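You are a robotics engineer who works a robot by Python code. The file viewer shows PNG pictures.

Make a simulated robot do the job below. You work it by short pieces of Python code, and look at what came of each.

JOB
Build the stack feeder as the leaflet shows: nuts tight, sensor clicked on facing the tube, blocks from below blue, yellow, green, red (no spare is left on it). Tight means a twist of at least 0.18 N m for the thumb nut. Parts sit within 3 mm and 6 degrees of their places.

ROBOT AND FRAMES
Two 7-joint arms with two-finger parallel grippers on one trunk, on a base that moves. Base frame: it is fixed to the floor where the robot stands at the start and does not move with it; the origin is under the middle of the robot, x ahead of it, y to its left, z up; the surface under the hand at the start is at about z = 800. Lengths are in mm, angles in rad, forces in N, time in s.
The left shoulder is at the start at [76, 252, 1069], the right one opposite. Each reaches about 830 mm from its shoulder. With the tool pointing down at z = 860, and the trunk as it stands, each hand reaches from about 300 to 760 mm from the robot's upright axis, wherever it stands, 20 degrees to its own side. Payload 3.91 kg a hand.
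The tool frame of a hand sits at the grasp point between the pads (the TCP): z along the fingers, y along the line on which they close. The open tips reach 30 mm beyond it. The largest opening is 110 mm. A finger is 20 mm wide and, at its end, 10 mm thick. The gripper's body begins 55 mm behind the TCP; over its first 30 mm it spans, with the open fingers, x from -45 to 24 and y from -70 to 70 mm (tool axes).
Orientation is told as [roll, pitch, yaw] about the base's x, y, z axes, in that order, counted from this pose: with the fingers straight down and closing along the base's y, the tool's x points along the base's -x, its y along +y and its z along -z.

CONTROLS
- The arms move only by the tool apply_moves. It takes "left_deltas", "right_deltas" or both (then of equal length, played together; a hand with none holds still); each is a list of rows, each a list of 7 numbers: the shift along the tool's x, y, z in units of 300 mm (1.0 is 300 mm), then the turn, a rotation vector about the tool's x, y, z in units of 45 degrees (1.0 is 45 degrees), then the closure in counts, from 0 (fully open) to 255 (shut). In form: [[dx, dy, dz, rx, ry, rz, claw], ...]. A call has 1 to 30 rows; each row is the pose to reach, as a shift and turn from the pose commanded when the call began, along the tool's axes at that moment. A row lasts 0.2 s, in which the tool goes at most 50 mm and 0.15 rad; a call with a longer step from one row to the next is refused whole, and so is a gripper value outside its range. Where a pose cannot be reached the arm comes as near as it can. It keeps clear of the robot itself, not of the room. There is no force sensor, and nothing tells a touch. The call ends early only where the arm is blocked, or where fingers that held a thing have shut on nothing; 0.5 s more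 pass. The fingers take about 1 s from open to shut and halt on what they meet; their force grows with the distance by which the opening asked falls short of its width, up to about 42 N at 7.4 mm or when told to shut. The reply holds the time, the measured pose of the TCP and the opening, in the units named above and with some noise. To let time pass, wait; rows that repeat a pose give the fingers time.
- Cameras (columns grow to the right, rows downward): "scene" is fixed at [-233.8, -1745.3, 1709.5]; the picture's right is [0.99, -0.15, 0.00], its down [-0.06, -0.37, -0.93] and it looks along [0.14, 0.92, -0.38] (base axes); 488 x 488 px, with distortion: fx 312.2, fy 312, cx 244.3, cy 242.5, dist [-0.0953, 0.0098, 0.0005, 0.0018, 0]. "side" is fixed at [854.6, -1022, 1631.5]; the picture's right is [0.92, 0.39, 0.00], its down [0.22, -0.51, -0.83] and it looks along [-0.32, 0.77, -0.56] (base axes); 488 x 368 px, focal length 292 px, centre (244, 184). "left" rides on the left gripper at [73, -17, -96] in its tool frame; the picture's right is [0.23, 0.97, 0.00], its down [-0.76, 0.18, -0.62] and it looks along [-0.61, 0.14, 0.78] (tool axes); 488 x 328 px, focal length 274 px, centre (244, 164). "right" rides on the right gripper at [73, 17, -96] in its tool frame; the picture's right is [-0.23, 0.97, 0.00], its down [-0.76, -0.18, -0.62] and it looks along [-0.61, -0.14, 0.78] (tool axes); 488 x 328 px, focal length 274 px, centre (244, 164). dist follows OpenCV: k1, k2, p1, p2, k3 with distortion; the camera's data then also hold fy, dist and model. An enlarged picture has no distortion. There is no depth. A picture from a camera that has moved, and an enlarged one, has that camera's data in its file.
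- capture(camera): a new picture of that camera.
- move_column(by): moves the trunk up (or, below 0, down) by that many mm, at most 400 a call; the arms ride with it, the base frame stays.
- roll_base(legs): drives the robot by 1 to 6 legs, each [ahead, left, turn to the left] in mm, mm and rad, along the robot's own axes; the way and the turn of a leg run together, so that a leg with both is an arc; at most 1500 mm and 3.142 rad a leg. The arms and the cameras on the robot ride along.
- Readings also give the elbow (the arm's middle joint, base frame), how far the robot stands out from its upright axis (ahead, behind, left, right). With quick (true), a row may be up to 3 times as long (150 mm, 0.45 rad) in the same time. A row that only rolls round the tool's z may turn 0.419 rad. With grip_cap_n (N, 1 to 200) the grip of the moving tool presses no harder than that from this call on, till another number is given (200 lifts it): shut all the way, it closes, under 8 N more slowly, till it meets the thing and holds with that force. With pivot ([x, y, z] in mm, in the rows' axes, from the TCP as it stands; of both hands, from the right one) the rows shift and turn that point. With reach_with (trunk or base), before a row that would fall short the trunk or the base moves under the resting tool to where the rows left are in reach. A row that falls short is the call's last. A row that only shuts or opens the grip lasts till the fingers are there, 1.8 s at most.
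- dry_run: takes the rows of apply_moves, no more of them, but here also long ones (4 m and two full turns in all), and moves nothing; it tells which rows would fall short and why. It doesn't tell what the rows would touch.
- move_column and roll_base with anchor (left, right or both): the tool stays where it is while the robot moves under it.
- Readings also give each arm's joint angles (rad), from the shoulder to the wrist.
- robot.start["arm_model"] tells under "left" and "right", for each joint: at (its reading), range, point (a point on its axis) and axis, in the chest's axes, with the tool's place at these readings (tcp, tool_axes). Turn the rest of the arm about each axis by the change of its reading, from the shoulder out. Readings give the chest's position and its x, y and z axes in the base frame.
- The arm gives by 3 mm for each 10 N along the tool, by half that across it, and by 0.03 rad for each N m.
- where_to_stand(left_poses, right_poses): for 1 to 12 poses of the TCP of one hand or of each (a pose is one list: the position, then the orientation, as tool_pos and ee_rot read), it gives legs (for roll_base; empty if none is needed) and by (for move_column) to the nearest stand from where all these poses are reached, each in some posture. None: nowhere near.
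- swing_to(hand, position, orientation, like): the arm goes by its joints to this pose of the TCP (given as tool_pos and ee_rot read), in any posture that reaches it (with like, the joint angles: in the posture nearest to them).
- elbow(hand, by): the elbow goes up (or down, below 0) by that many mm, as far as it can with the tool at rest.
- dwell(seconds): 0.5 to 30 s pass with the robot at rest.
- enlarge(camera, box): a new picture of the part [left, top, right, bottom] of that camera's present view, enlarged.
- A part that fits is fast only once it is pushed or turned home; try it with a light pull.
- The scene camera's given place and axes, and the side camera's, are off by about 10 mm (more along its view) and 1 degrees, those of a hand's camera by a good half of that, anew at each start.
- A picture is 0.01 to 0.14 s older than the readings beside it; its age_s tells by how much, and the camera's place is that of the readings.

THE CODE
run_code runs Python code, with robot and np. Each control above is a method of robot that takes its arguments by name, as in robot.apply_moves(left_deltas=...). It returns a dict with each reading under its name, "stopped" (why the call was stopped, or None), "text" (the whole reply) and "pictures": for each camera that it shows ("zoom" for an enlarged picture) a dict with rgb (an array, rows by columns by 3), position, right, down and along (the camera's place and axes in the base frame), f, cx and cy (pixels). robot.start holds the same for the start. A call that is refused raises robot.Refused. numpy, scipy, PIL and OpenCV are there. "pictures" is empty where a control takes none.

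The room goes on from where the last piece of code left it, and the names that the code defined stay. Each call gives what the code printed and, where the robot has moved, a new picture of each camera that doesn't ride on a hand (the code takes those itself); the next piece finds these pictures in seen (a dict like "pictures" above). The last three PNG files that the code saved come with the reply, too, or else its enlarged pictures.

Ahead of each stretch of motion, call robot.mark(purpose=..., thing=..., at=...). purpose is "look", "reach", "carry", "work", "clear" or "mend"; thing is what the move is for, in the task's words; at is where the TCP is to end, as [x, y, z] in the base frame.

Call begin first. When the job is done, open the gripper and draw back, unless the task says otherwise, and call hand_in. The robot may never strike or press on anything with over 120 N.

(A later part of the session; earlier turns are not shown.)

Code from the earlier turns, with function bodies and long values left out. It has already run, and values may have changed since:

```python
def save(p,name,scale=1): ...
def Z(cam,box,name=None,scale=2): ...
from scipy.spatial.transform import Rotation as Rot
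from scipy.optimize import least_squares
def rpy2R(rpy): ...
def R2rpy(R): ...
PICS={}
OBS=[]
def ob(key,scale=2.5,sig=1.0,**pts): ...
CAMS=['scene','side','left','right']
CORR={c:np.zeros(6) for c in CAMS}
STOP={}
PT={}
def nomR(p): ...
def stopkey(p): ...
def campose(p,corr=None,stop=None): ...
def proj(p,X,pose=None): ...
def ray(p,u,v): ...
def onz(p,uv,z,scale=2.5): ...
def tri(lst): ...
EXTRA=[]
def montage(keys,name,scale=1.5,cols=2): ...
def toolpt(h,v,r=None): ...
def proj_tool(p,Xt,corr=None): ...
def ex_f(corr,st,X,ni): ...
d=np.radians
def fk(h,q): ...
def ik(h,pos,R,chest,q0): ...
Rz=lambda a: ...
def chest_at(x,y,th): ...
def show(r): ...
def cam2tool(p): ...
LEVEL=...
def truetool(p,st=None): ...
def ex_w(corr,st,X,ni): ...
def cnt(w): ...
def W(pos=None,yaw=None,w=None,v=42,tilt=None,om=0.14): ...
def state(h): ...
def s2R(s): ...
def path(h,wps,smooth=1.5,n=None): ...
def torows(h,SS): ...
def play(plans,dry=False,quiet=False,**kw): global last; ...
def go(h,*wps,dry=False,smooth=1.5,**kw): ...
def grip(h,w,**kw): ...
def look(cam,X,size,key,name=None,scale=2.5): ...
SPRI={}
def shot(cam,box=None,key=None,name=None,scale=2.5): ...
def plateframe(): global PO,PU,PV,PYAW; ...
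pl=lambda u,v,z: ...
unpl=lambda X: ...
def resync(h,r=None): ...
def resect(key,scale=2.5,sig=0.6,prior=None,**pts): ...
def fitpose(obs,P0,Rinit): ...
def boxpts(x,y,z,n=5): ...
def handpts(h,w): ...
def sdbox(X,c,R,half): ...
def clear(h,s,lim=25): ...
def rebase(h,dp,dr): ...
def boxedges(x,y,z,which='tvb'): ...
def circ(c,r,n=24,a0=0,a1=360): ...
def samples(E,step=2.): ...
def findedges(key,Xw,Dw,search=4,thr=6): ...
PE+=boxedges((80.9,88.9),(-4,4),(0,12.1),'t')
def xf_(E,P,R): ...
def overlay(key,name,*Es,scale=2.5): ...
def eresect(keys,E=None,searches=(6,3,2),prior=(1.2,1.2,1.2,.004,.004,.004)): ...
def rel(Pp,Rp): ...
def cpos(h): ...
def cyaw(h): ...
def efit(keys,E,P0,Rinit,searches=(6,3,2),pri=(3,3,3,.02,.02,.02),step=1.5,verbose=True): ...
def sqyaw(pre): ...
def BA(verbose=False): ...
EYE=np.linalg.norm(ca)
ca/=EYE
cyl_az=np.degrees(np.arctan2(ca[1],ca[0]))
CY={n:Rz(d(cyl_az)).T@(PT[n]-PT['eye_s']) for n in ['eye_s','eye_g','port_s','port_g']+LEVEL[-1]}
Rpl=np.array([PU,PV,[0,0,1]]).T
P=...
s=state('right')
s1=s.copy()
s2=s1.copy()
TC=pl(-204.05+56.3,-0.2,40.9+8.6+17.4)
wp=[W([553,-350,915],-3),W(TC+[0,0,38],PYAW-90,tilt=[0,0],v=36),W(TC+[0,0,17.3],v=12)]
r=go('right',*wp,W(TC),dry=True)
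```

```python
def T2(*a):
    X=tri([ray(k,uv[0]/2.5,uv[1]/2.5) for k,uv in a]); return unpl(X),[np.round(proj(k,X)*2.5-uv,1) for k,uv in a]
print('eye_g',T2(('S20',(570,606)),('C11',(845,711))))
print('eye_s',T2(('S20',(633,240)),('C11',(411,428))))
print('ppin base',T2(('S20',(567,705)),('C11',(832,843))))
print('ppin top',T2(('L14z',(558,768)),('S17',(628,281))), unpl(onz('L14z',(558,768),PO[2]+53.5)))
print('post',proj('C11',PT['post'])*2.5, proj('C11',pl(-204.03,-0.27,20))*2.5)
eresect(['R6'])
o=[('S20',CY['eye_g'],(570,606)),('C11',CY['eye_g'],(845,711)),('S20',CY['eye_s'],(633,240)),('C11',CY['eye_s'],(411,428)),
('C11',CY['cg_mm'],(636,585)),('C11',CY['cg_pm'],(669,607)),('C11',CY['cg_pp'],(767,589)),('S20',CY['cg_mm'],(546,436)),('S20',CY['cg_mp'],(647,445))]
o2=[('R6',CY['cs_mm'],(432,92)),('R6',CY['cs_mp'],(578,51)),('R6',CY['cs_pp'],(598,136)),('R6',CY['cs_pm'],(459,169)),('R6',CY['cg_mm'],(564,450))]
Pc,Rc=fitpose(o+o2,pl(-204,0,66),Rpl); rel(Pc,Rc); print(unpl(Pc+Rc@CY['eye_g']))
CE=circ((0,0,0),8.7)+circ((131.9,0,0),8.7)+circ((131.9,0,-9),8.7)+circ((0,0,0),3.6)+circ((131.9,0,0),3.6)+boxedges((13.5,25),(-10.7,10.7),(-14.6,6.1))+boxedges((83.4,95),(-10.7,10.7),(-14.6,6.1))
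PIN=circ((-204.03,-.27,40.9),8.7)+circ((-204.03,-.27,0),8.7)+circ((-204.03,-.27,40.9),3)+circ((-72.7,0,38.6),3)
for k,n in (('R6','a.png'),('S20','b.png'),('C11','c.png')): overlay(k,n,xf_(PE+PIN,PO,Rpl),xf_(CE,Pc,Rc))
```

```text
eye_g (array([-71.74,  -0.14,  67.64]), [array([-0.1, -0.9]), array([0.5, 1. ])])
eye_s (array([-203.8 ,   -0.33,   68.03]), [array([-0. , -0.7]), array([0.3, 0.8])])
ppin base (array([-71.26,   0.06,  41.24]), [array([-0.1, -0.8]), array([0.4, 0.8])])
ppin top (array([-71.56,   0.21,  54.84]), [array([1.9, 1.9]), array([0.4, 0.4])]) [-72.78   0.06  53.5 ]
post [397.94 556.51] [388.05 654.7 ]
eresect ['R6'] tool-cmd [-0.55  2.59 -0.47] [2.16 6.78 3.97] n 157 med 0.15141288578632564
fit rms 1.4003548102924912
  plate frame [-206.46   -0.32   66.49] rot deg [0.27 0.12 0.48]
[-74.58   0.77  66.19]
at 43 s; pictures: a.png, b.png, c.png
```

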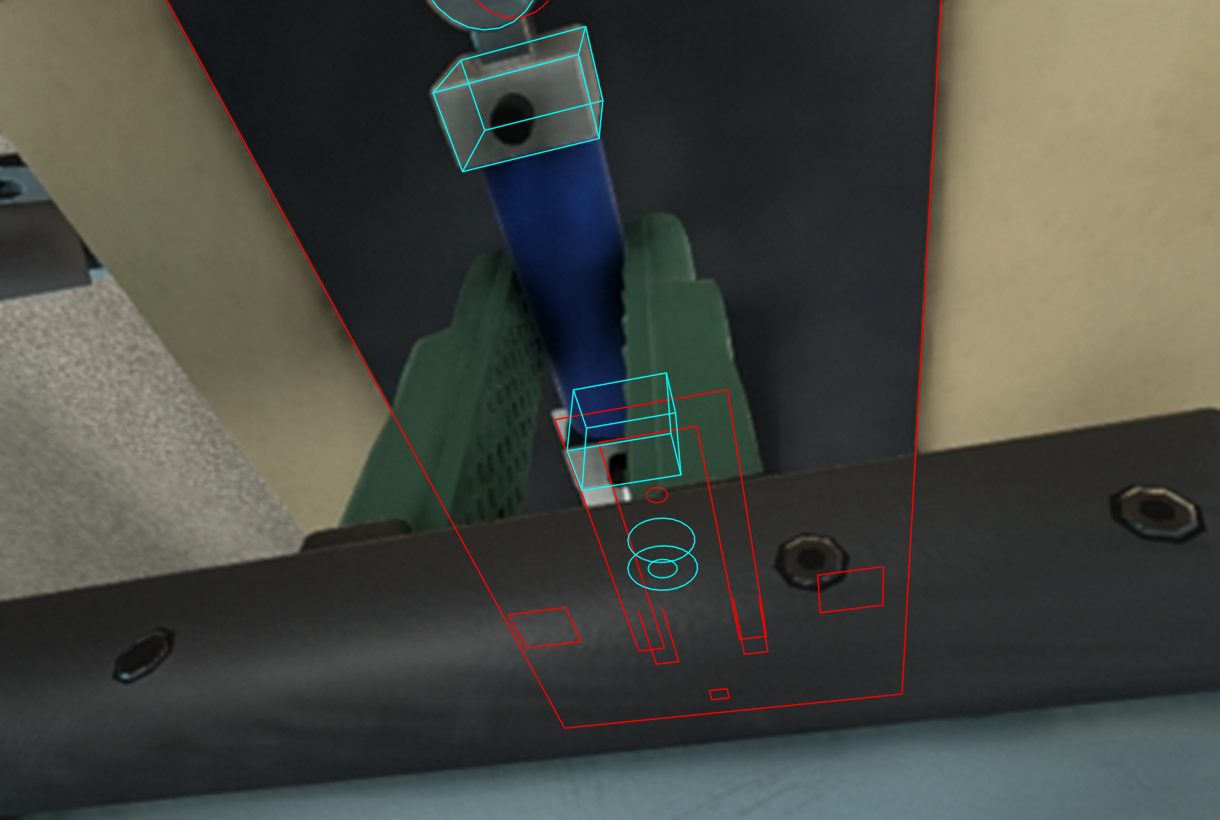

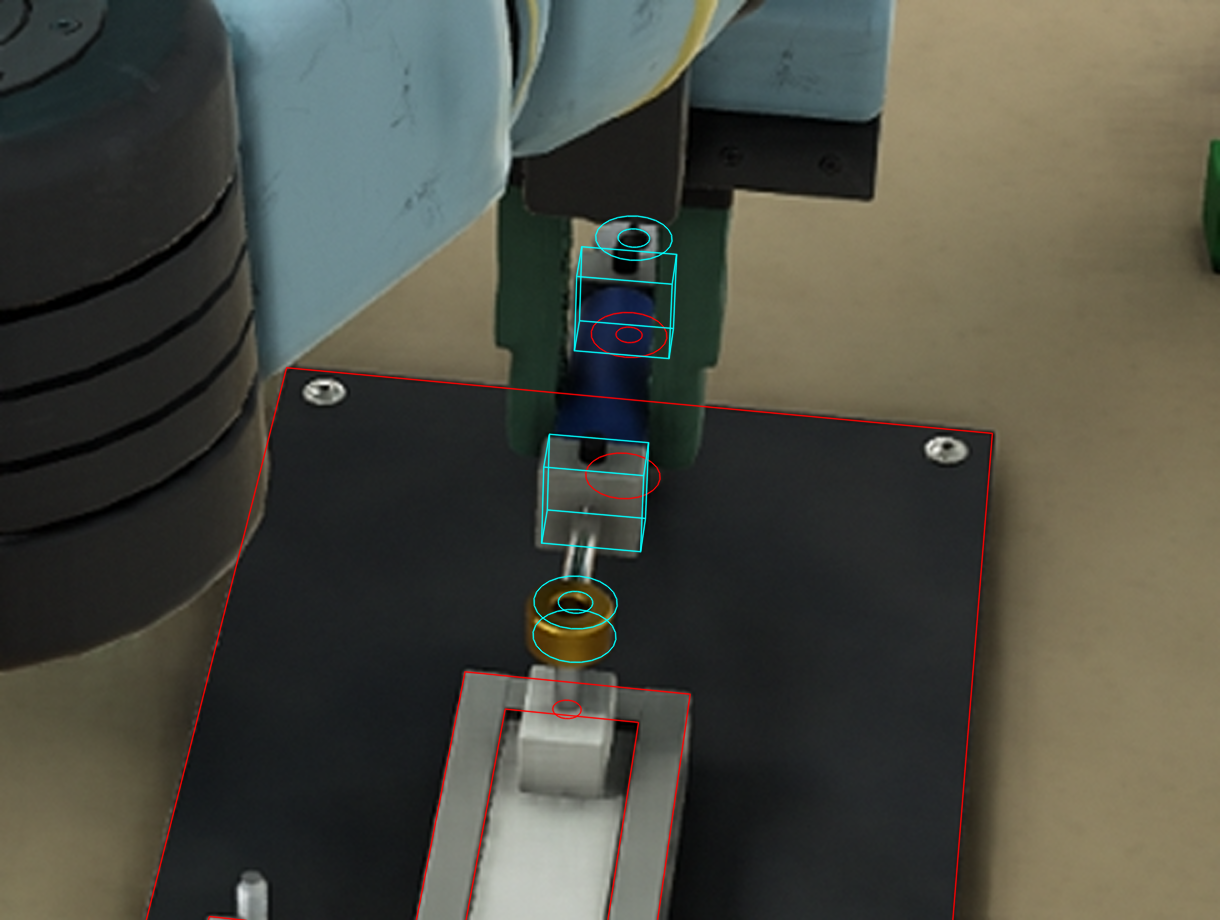

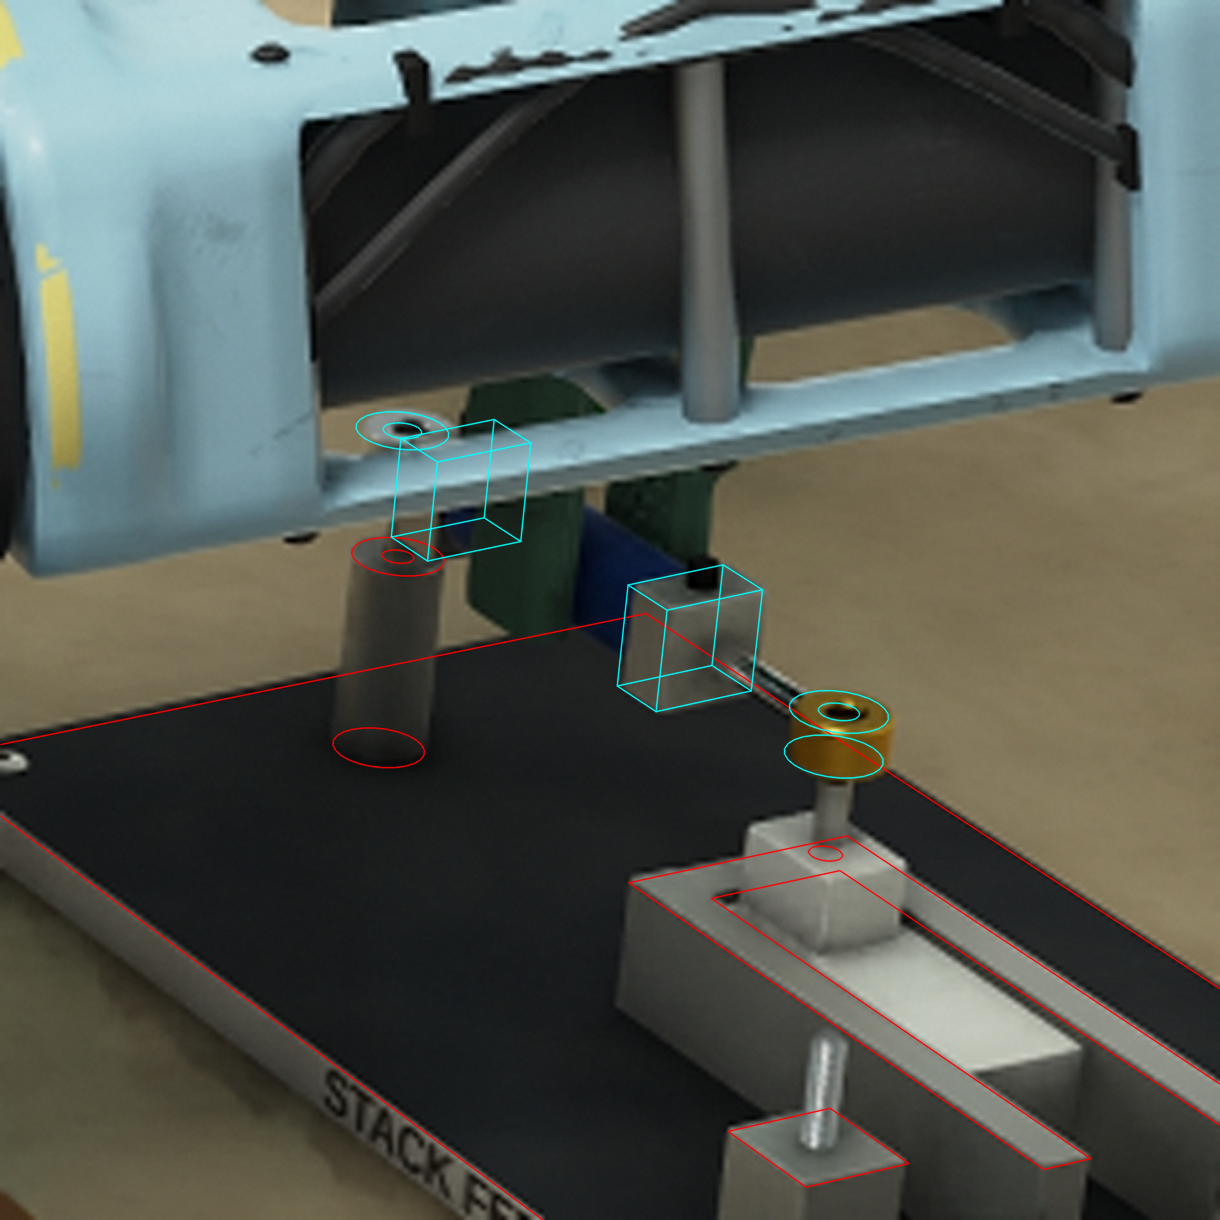

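```python
go('right',W(cpos('right')+PV*0.1+[0,0,-16.8],v=4))
shot('right',None,'R7','a.png'); look('side',pl(-140,0,55),62,'S21','b.png'); look('scene',pl(-140,0,55),36,'C12','c.png')
```

```text
right t 44.7 rows 6 cmd [522.47 -61.69 878.31] -75.56 err [-0.77 -0.71  0.39] [ 2.66  1.71 -3.26] w 19.0 q [2.231, -0.002, -1.663, 1.806, -1.487, 1.452, -0.166] chest [206.1, -101.6, 1079.9]
at 45 s; pictures: scene, side, a.png, b.png, c.png
```

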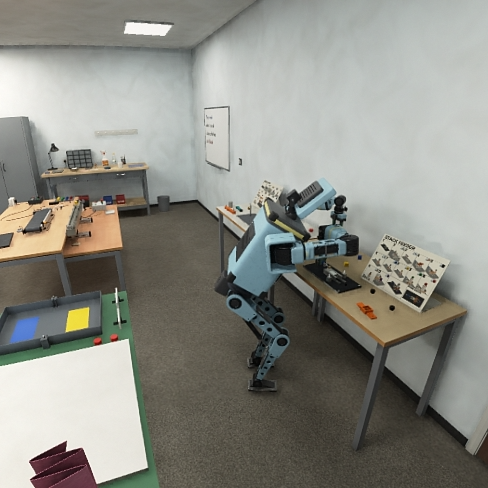

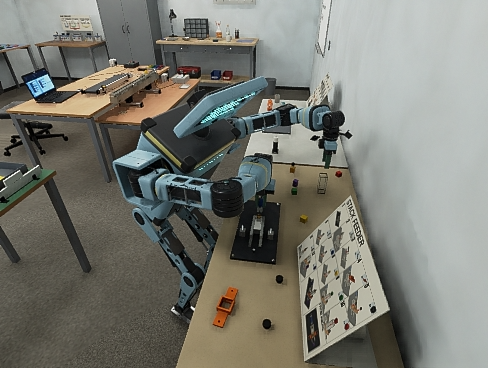

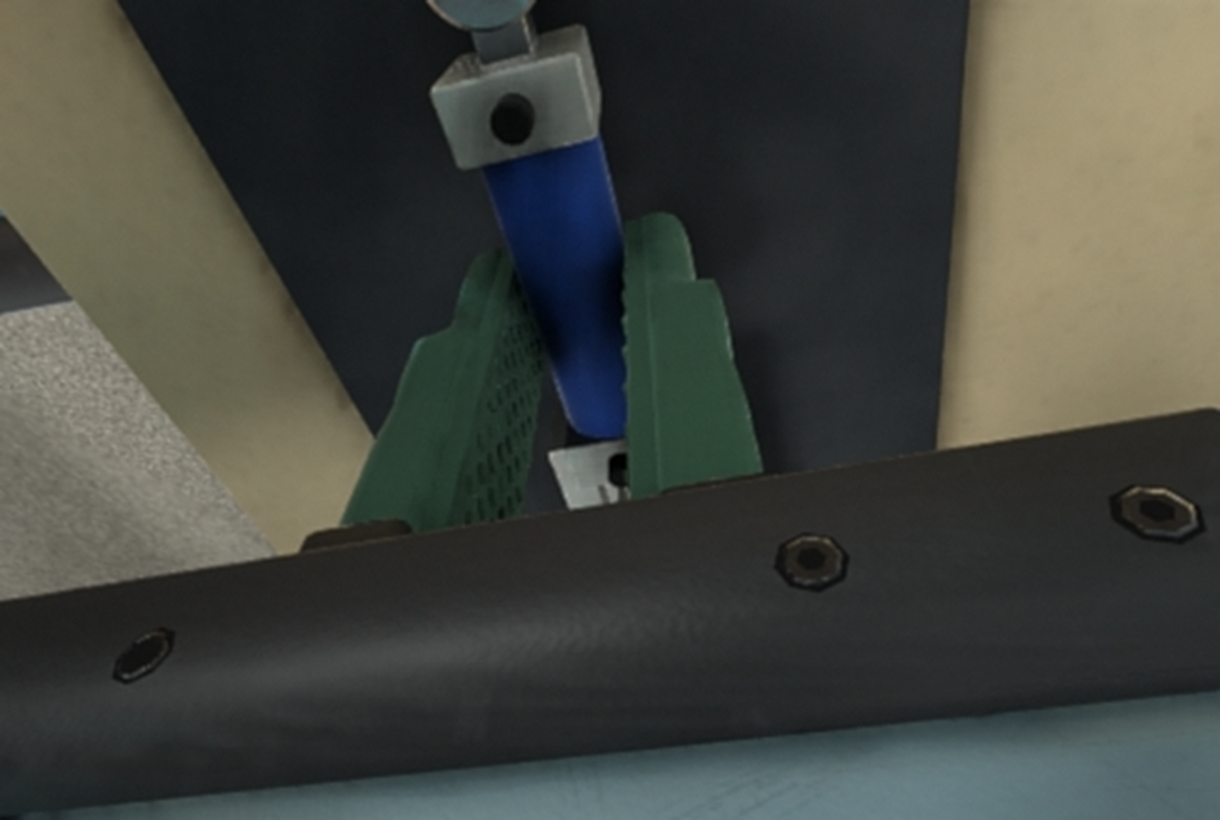

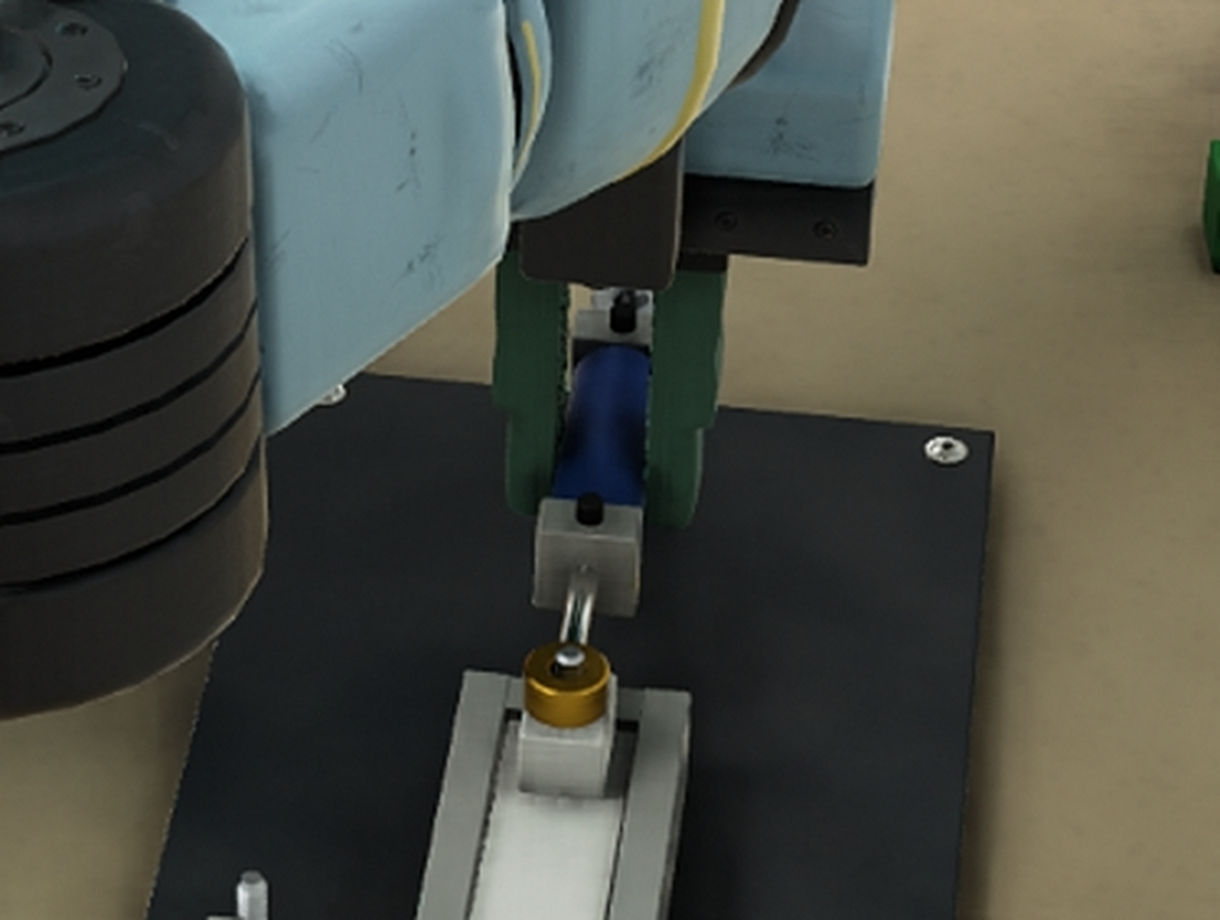

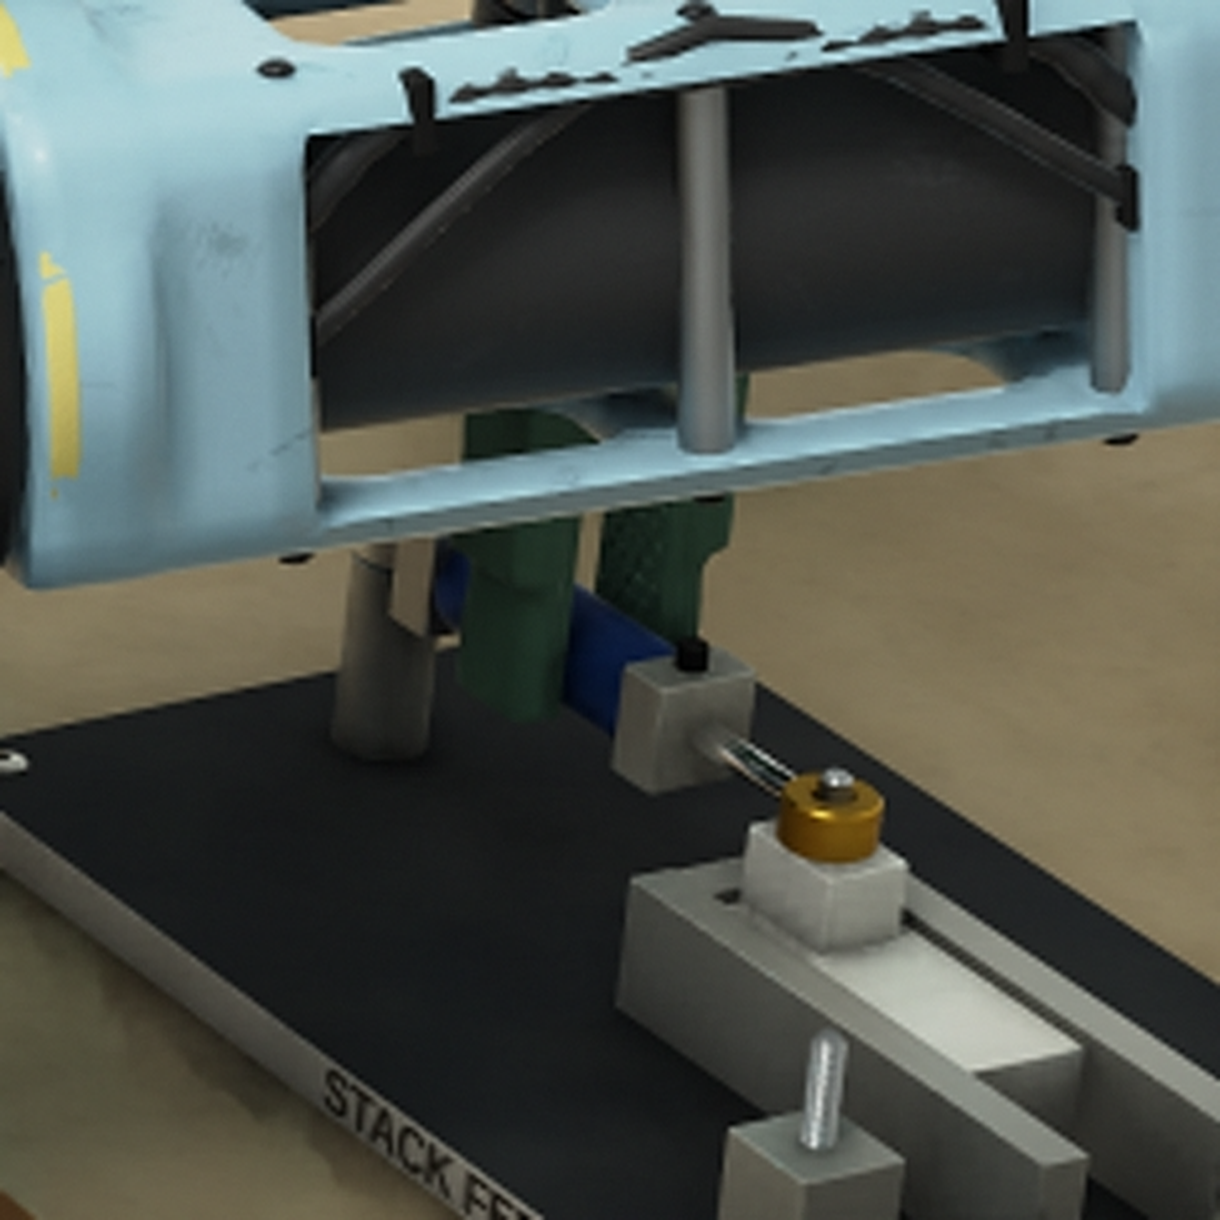

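```python
BC=np.mean([PT[n] for n in ('bs_mp','bs_pp','bs_pm','bs_mm','bh1','bh2')],0); BC[2]=800.25
ba=PT['bh1']-PT['bh2']; b_az=np.degrees(np.arctan2(ba[1],ba[0])); print(BC,b_az,np.linalg.norm(ba),sqyaw('bs'),sqyaw('bi'))
BR={n:Rz(d(b_az)).T@(PT[n]-BC) for n in ['bh1','bh2']+LEVEL[10]}
for n in BR: print(n,BR[n])
GB=BC+[0,0,32.5]
P0=cpos('right')
robot.mark(purpose='clear',thing='cylinder',at=(P0+[0,0,40]).tolist())
grip('right',36)
wp=[W(P0+[0,0,42],v=22),W(GB+[-4,25,70],b_az-180,64),W(GB+[0,0,35],v=30),W(GB,v=16)]
r=go('right',*wp,dry=True)
if 'every row' in r['text']:
    robot.mark(purpose='reach',thing='bridge',at=GB.tolist())
    go('right',*wp)
    shot('right',None,'R8','a.png'); look('side',pl(-140,0,45),62,'S22','b.png'); look('scene',pl(-140,0,55),36,'C13','c.png')
```

```text
[ 581.4  -526.76  800.25] 94.40084055004095 111.6863683449094 4.735664089927296 4.641539337481692
bh1 [55.72  0.2   6.95]
bh2 [-55.97   0.2    6.95]
bs_mp [22.52 22.61 18.53]
bs_pp [ 22.69 -22.45  18.6 ]
bs_pm [-22.4  -23.15  18.6 ]
bs_mm [-22.57  22.59  18.63]
bi_mp [17.59 17.57 18.6 ]
bi_pp [ 17.76 -17.55  18.63]
bi_pm [-17.64 -17.8   18.57]
bi_mm [-17.79  17.54  18.58]
right t 45.3 rows 1 cmd [522.47 -61.69 878.31] -75.56 err [-1.17 -2.31  0.39] [ 2.66  1.71 -3.26] w 35.9 q [2.231, 0.0, -1.663, 1.81, -1.487, 1.452, -0.166] chest [206.0, -101.9, 1079.9]
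18 rows; dry: every row is in reach
right t 49.4 rows 18 cmd [ 581.4  -526.76  832.75] -85.6 err [ 0.6  -1.14 -0.45] [ 4.07 -0.68  2.99] w 64.0 q [2.154, 1.148, -1.738, 1.848, -1.599, 1.426, -1.089] chest [206.3, -101.7, 1078.3]
at 49 s; pictures: scene, side, a.png, b.png, c.png
```

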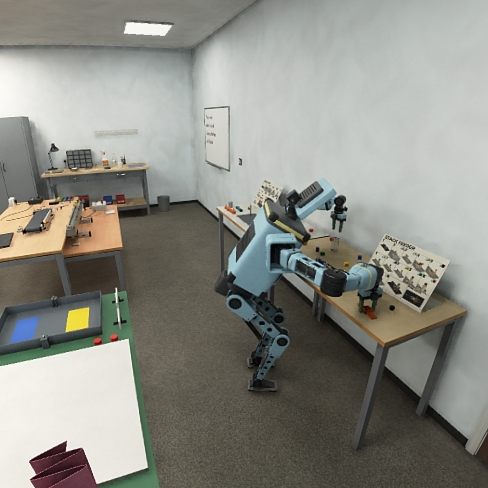

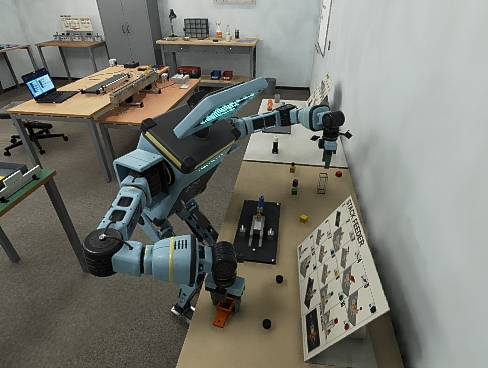

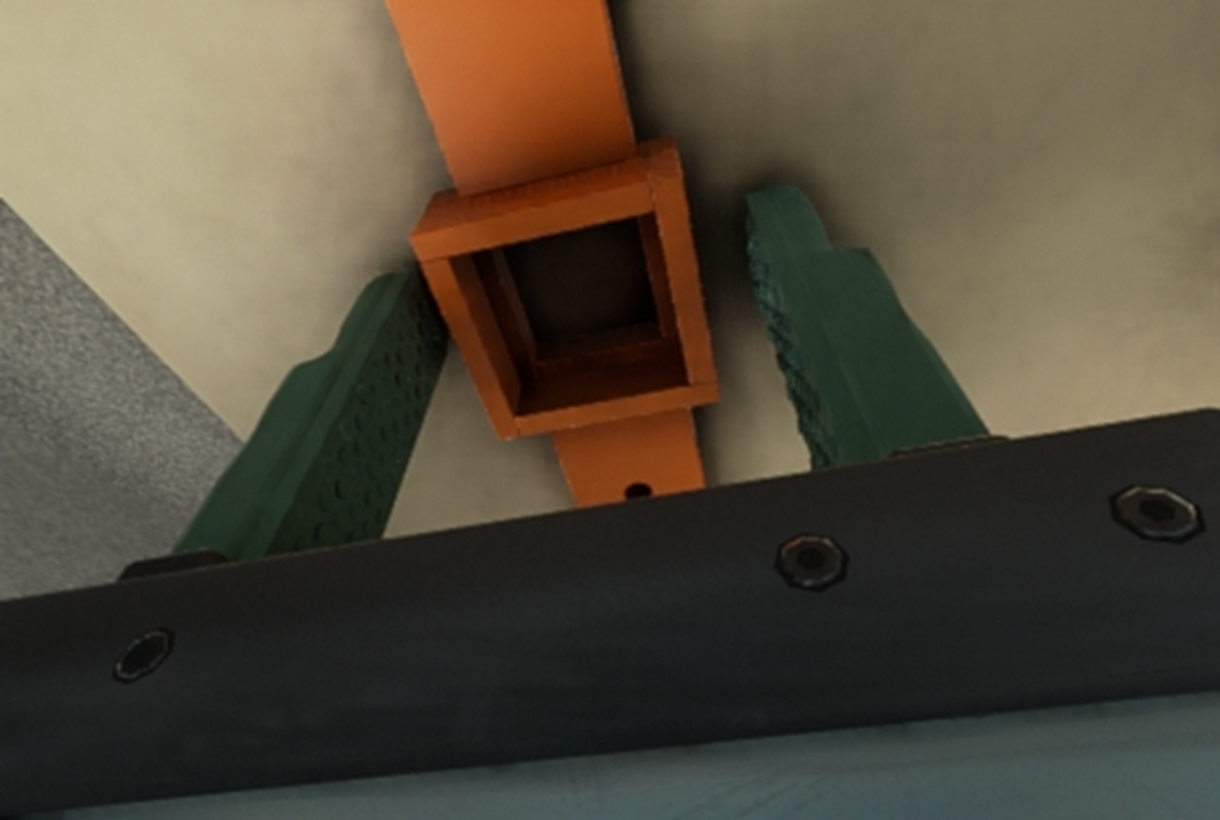

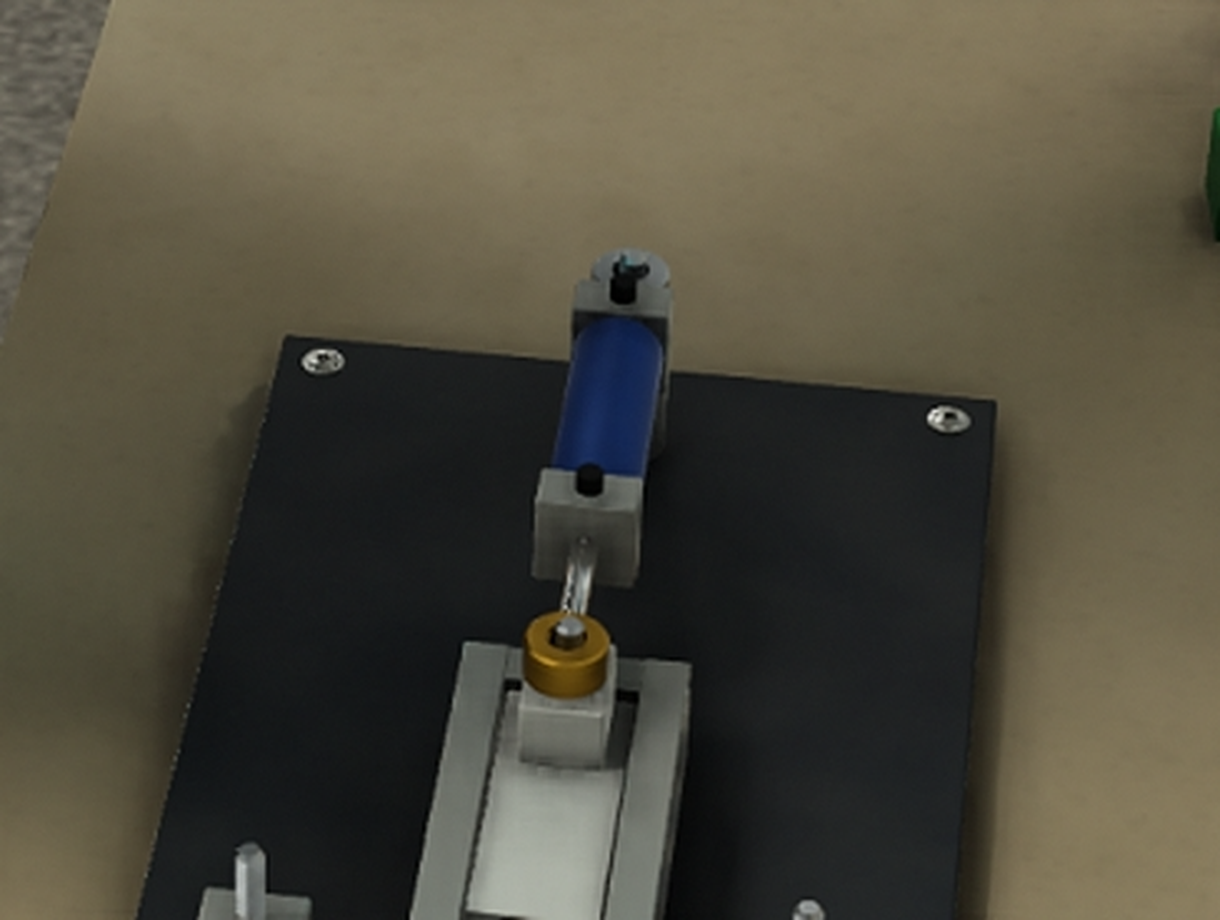

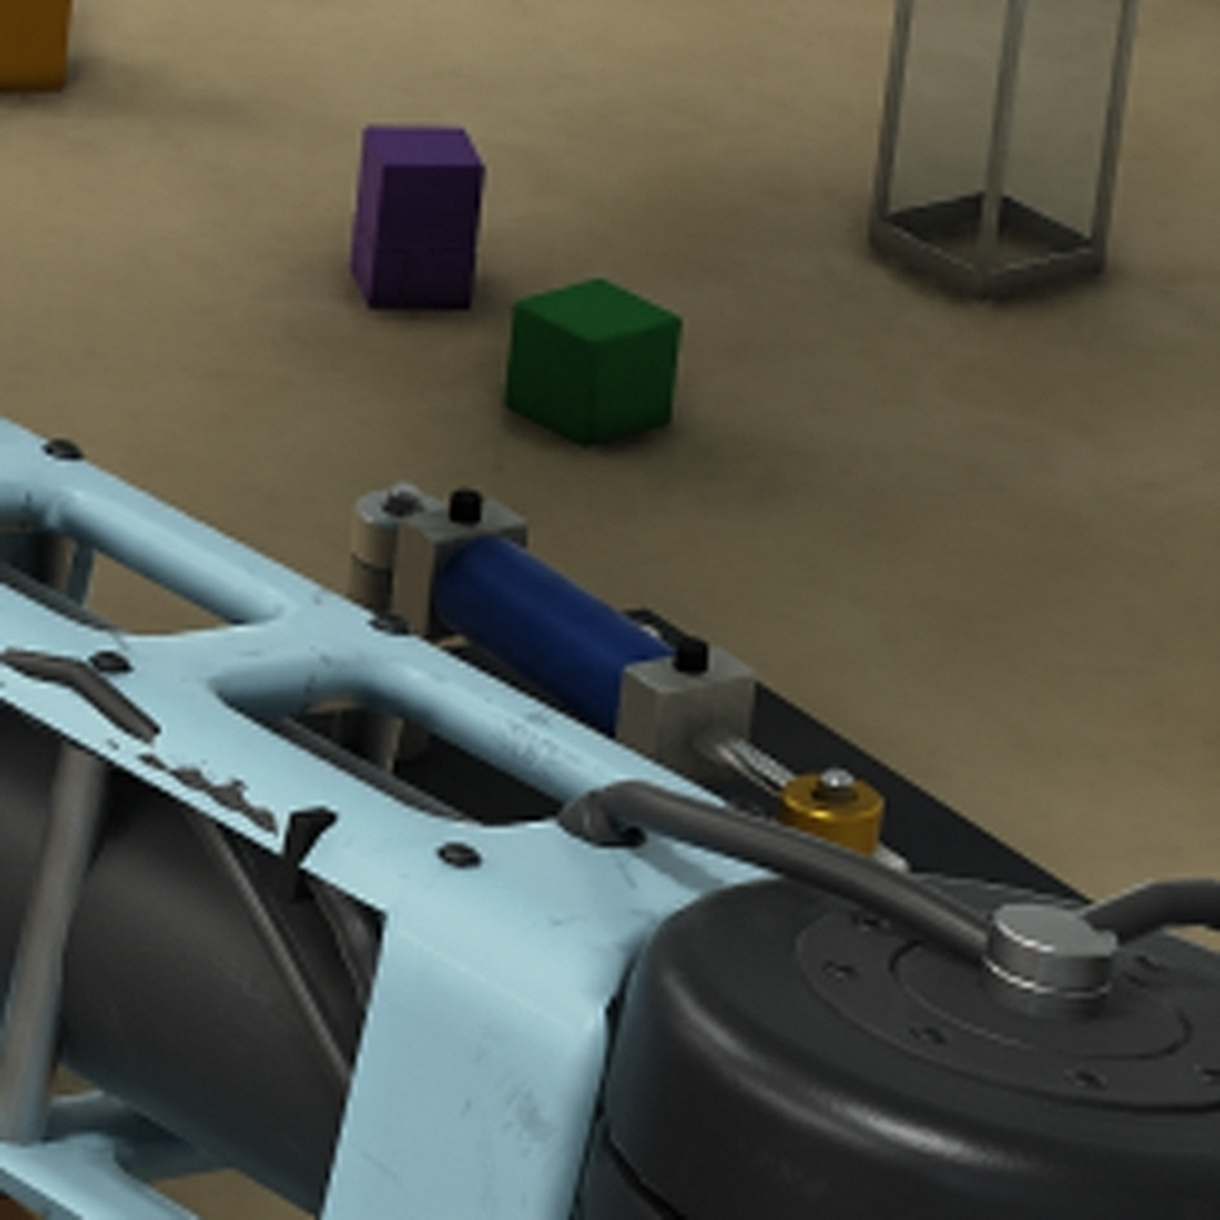

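```python
resect('R8',prior=[1.2,1.2,1.2,.004,.004,.004],bs_mp=(410,239),bs_pp=(685,181),bs_pm=(719,402),bs_mm=(500,440),bi_mp=(448,258),bi_pp=(655,213),bi_pm=(691,386),bi_mm=(515,415),bh2=(638,491))
P,R=truetool('R8'); e=P-GB; assert np.abs(e).max()<2.5,e
grip('right',0)
shot('right',None,'R9')
TB=pl(0,-0.2,26.4+32.5+e[2])-PV*(e@ba/np.linalg.norm(ba))
robot.mark(purpose='carry',thing='bridge',at=TB.tolist())
go('right',W(GB+[0,0,30],v=18),W([572,-420,910],-40,om=.13),W(TB+[0,0,45],PYAW,v=36,om=.13),W(TB+[0,0,25.5],v=12))
shot('right',None,'R10','a.png'); look('side',pl(0,0,50),62,'S23','b.png'); look('scene',pl(0,0,50),36,'C14','c.png')
```

```text
resect R8 tool-cmd [ 1.03  0.9  -0.22] [-3.93  0.95  6.48] rms 0.7631968957370175
right t 50.4 rows 1 cmd [ 581.4  -526.76  832.75] -85.6 err [ 0.2  -1.34  0.35] [3.91 1.31 2.99] w 45.2 q [2.155, 1.148, -1.737, 1.85, -1.597, 1.429, -1.089] chest [206.3, -101.7, 1078.3]
right t 54.5 rows 19 cmd [ 558.43 -205.    895.09] 14.44 err [-1.33 -0.6   0.51] [-2.21  4.59 -2.05] w 45.2 q [2.225, 0.417, -1.63, 1.986, -1.491, 1.518, -1.969] chest [205.5, -102.0, 1080.1]
at 55 s; pictures: scene, side, a.png, b.png, c.png
```

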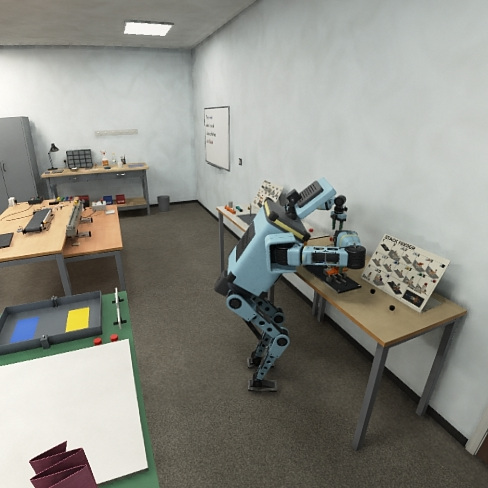

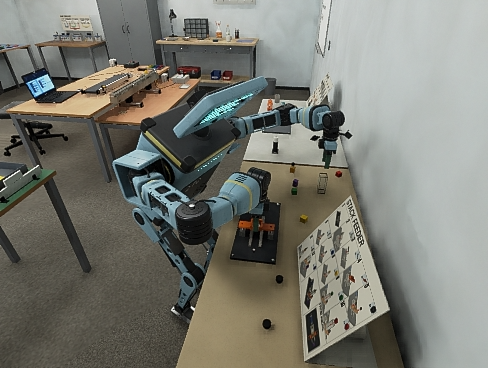

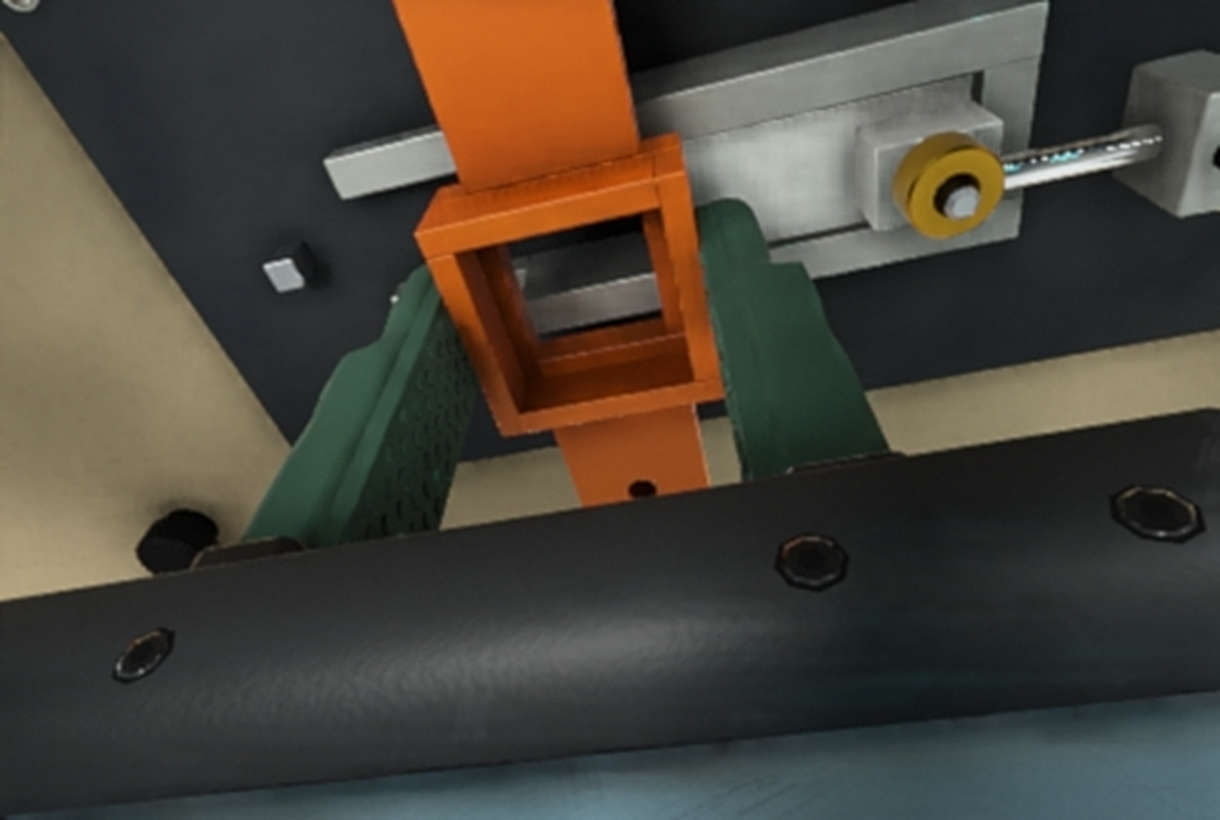

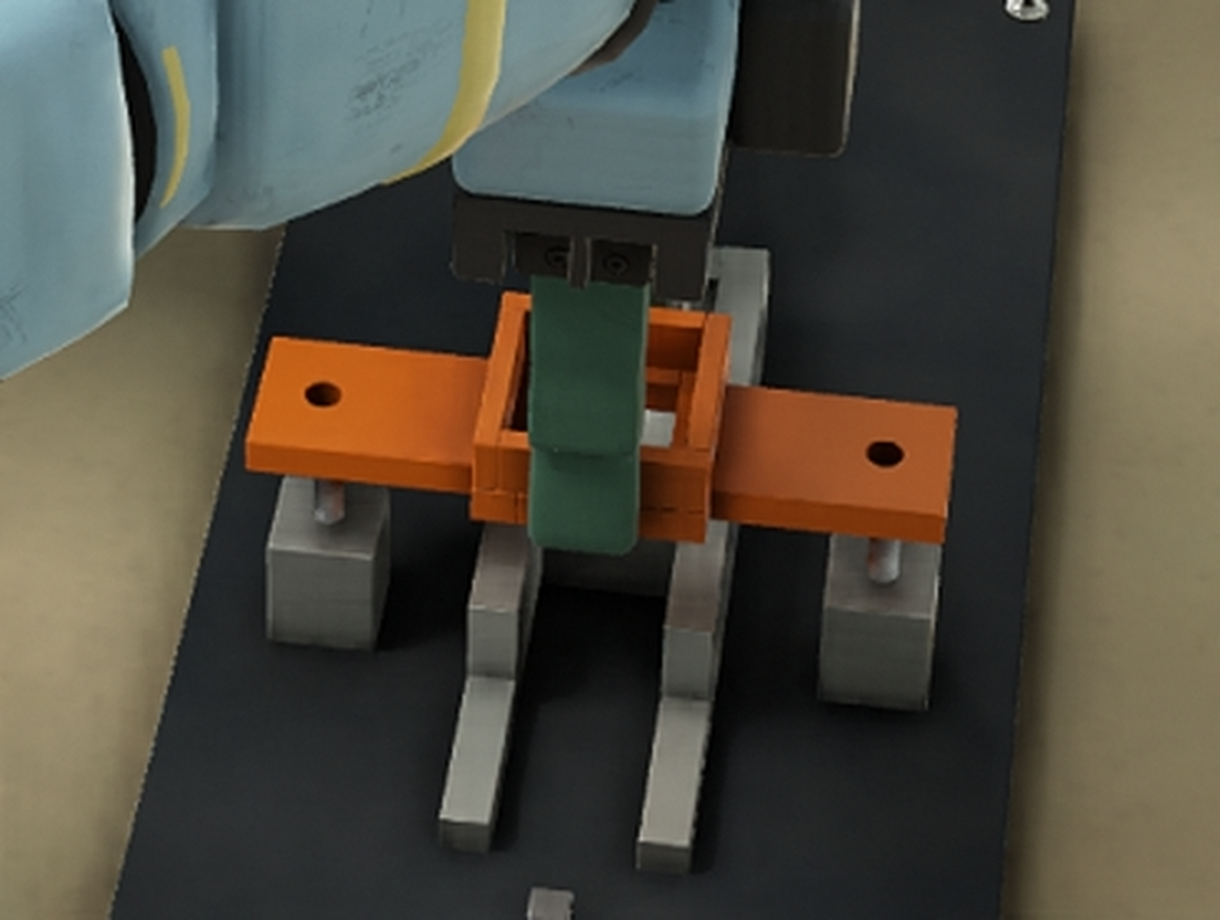

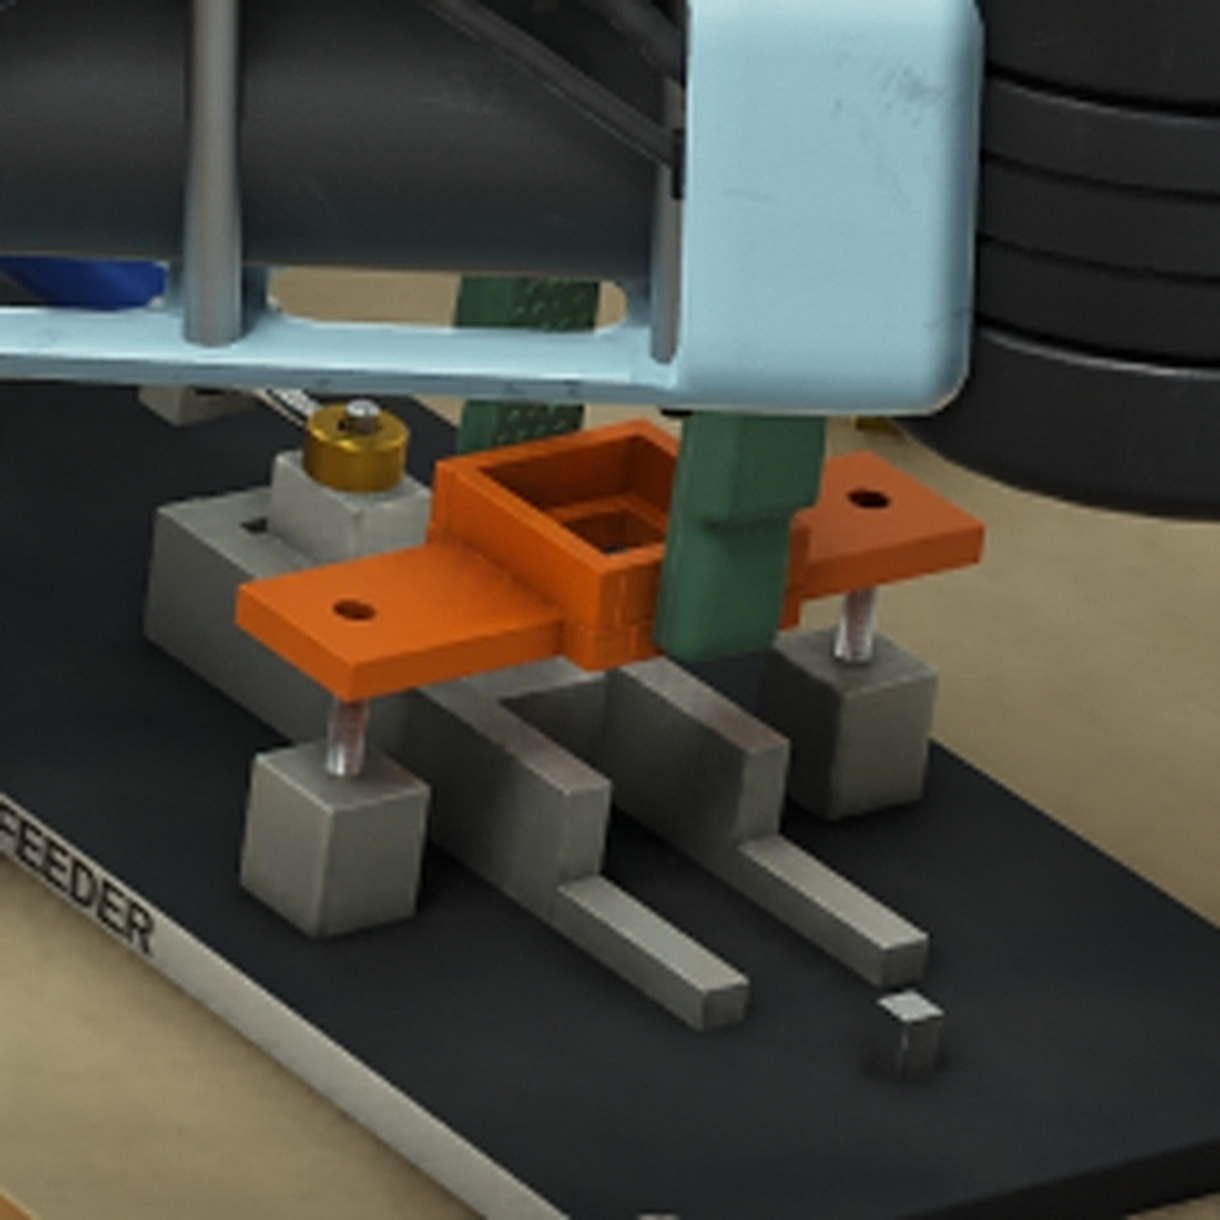

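```python
print('hole n',T2(('S23',(322.5,394.5)),('C14',(354,609.5))))
print('hole f',T2(('S23',(885,453.5)),('C14',(867.5,498.5))))
print('stud n base',T2(('S23',(329,514)),('C14',(344,769))),'stud f base',T2(('S23',(882,574)),('C14',(853,656))))
eresect(['R10'])
hs,hi=22.6,17.65
o=[('S23',(55.65,0,7),(322.5,394.5)),('C14',(55.65,0,7),(354,609.5)),('S23',(-55.65,0,7),(885,453.5)),('C14',(-55.65,0,7),(867.5,498.5)),
('S23',(hs,-hs,18.6),(503,292)),('S23',(-hs,-hs,18.6),(732,314)),('S23',(hs,hs,18.6),(472,443)),('S23',(-hs,hs,18.6),(712,470)),('C14',(hs,-hs,18.6),(438,463)),('C14',(-hs,-hs,18.6),(642,418)),('C14',(hs,hs,18.6),(603,570)),
('R10',(hs,hs,18.6),(415,235)),('R10',(hs,-hs,18.6),(687,173)),('R10',(-hs,-hs,18.6),(724,398)),('R10',(-hs,hs,18.6),(504,437)),('R10',(hi,hi,18.6),(452,255)),('R10',(hi,-hi,18.6),(660,209)),('R10',(-55.65,0,7),(642.5,488.5))]
Pb,Rb=fitpose(o,pl(0,0,52),Rz(d(PYAW+180)))
print(unpl(Pb),[unpl(Pb+Rb@[s*55.65,0,0]) for s in (1,-1)],np.degrees(Rot.from_matrix(Rb@Rz(d(PYAW+180)).T).as_rotvec()))
BE=boxedges((-hs,hs),(-hs,hs),(0,18.6),'t')+boxedges((-hi,hi),(-hi,hi),(0,18.6),'t')+boxedges((-67.5,67.5),(-15.8,15.8),(0,7),'t')+circ((55.65,0,7),3.5)+circ((-55.65,0,7),3.5)
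overlay('R10','a.png',xf_(PE,PO,Rpl),xf_(BE,Pb,Rb)); overlay('S23','b.png',xf_(PE,PO,Rpl),xf_(BE,Pb,Rb))
```

```text
hole n (array([ -0.25, -57.18,  58.93]), [array([-0. , -0.1]), array([0. , 0.1])])
hole f (array([-0.22, 54.74, 58.6 ]), [array([0. , 0.4]), array([-0.2, -0.4])])
stud n base (array([  0.38, -55.81,  27.59]), [array([0.1, 0.7]), array([-0.4, -0.7])]) stud f base (array([ 0.37, 55.84, 27.12]), [array([0.1, 1.1]), array([-0.6, -1.1])])
eresect ['R10'] tool-cmd [-0.53  0.48  0.04] [-1.15  4.17 -2.17] n 367 med 0.17425087305247217
fit rms 0.6555409281684524
[-0.48 -1.13 51.73] [array([ -0.46, -56.77,  51.99]), array([-0.5 , 54.52, 51.48])] [0.12 0.31 0.02]
at 55 s; pictures: a.png, b.png
```

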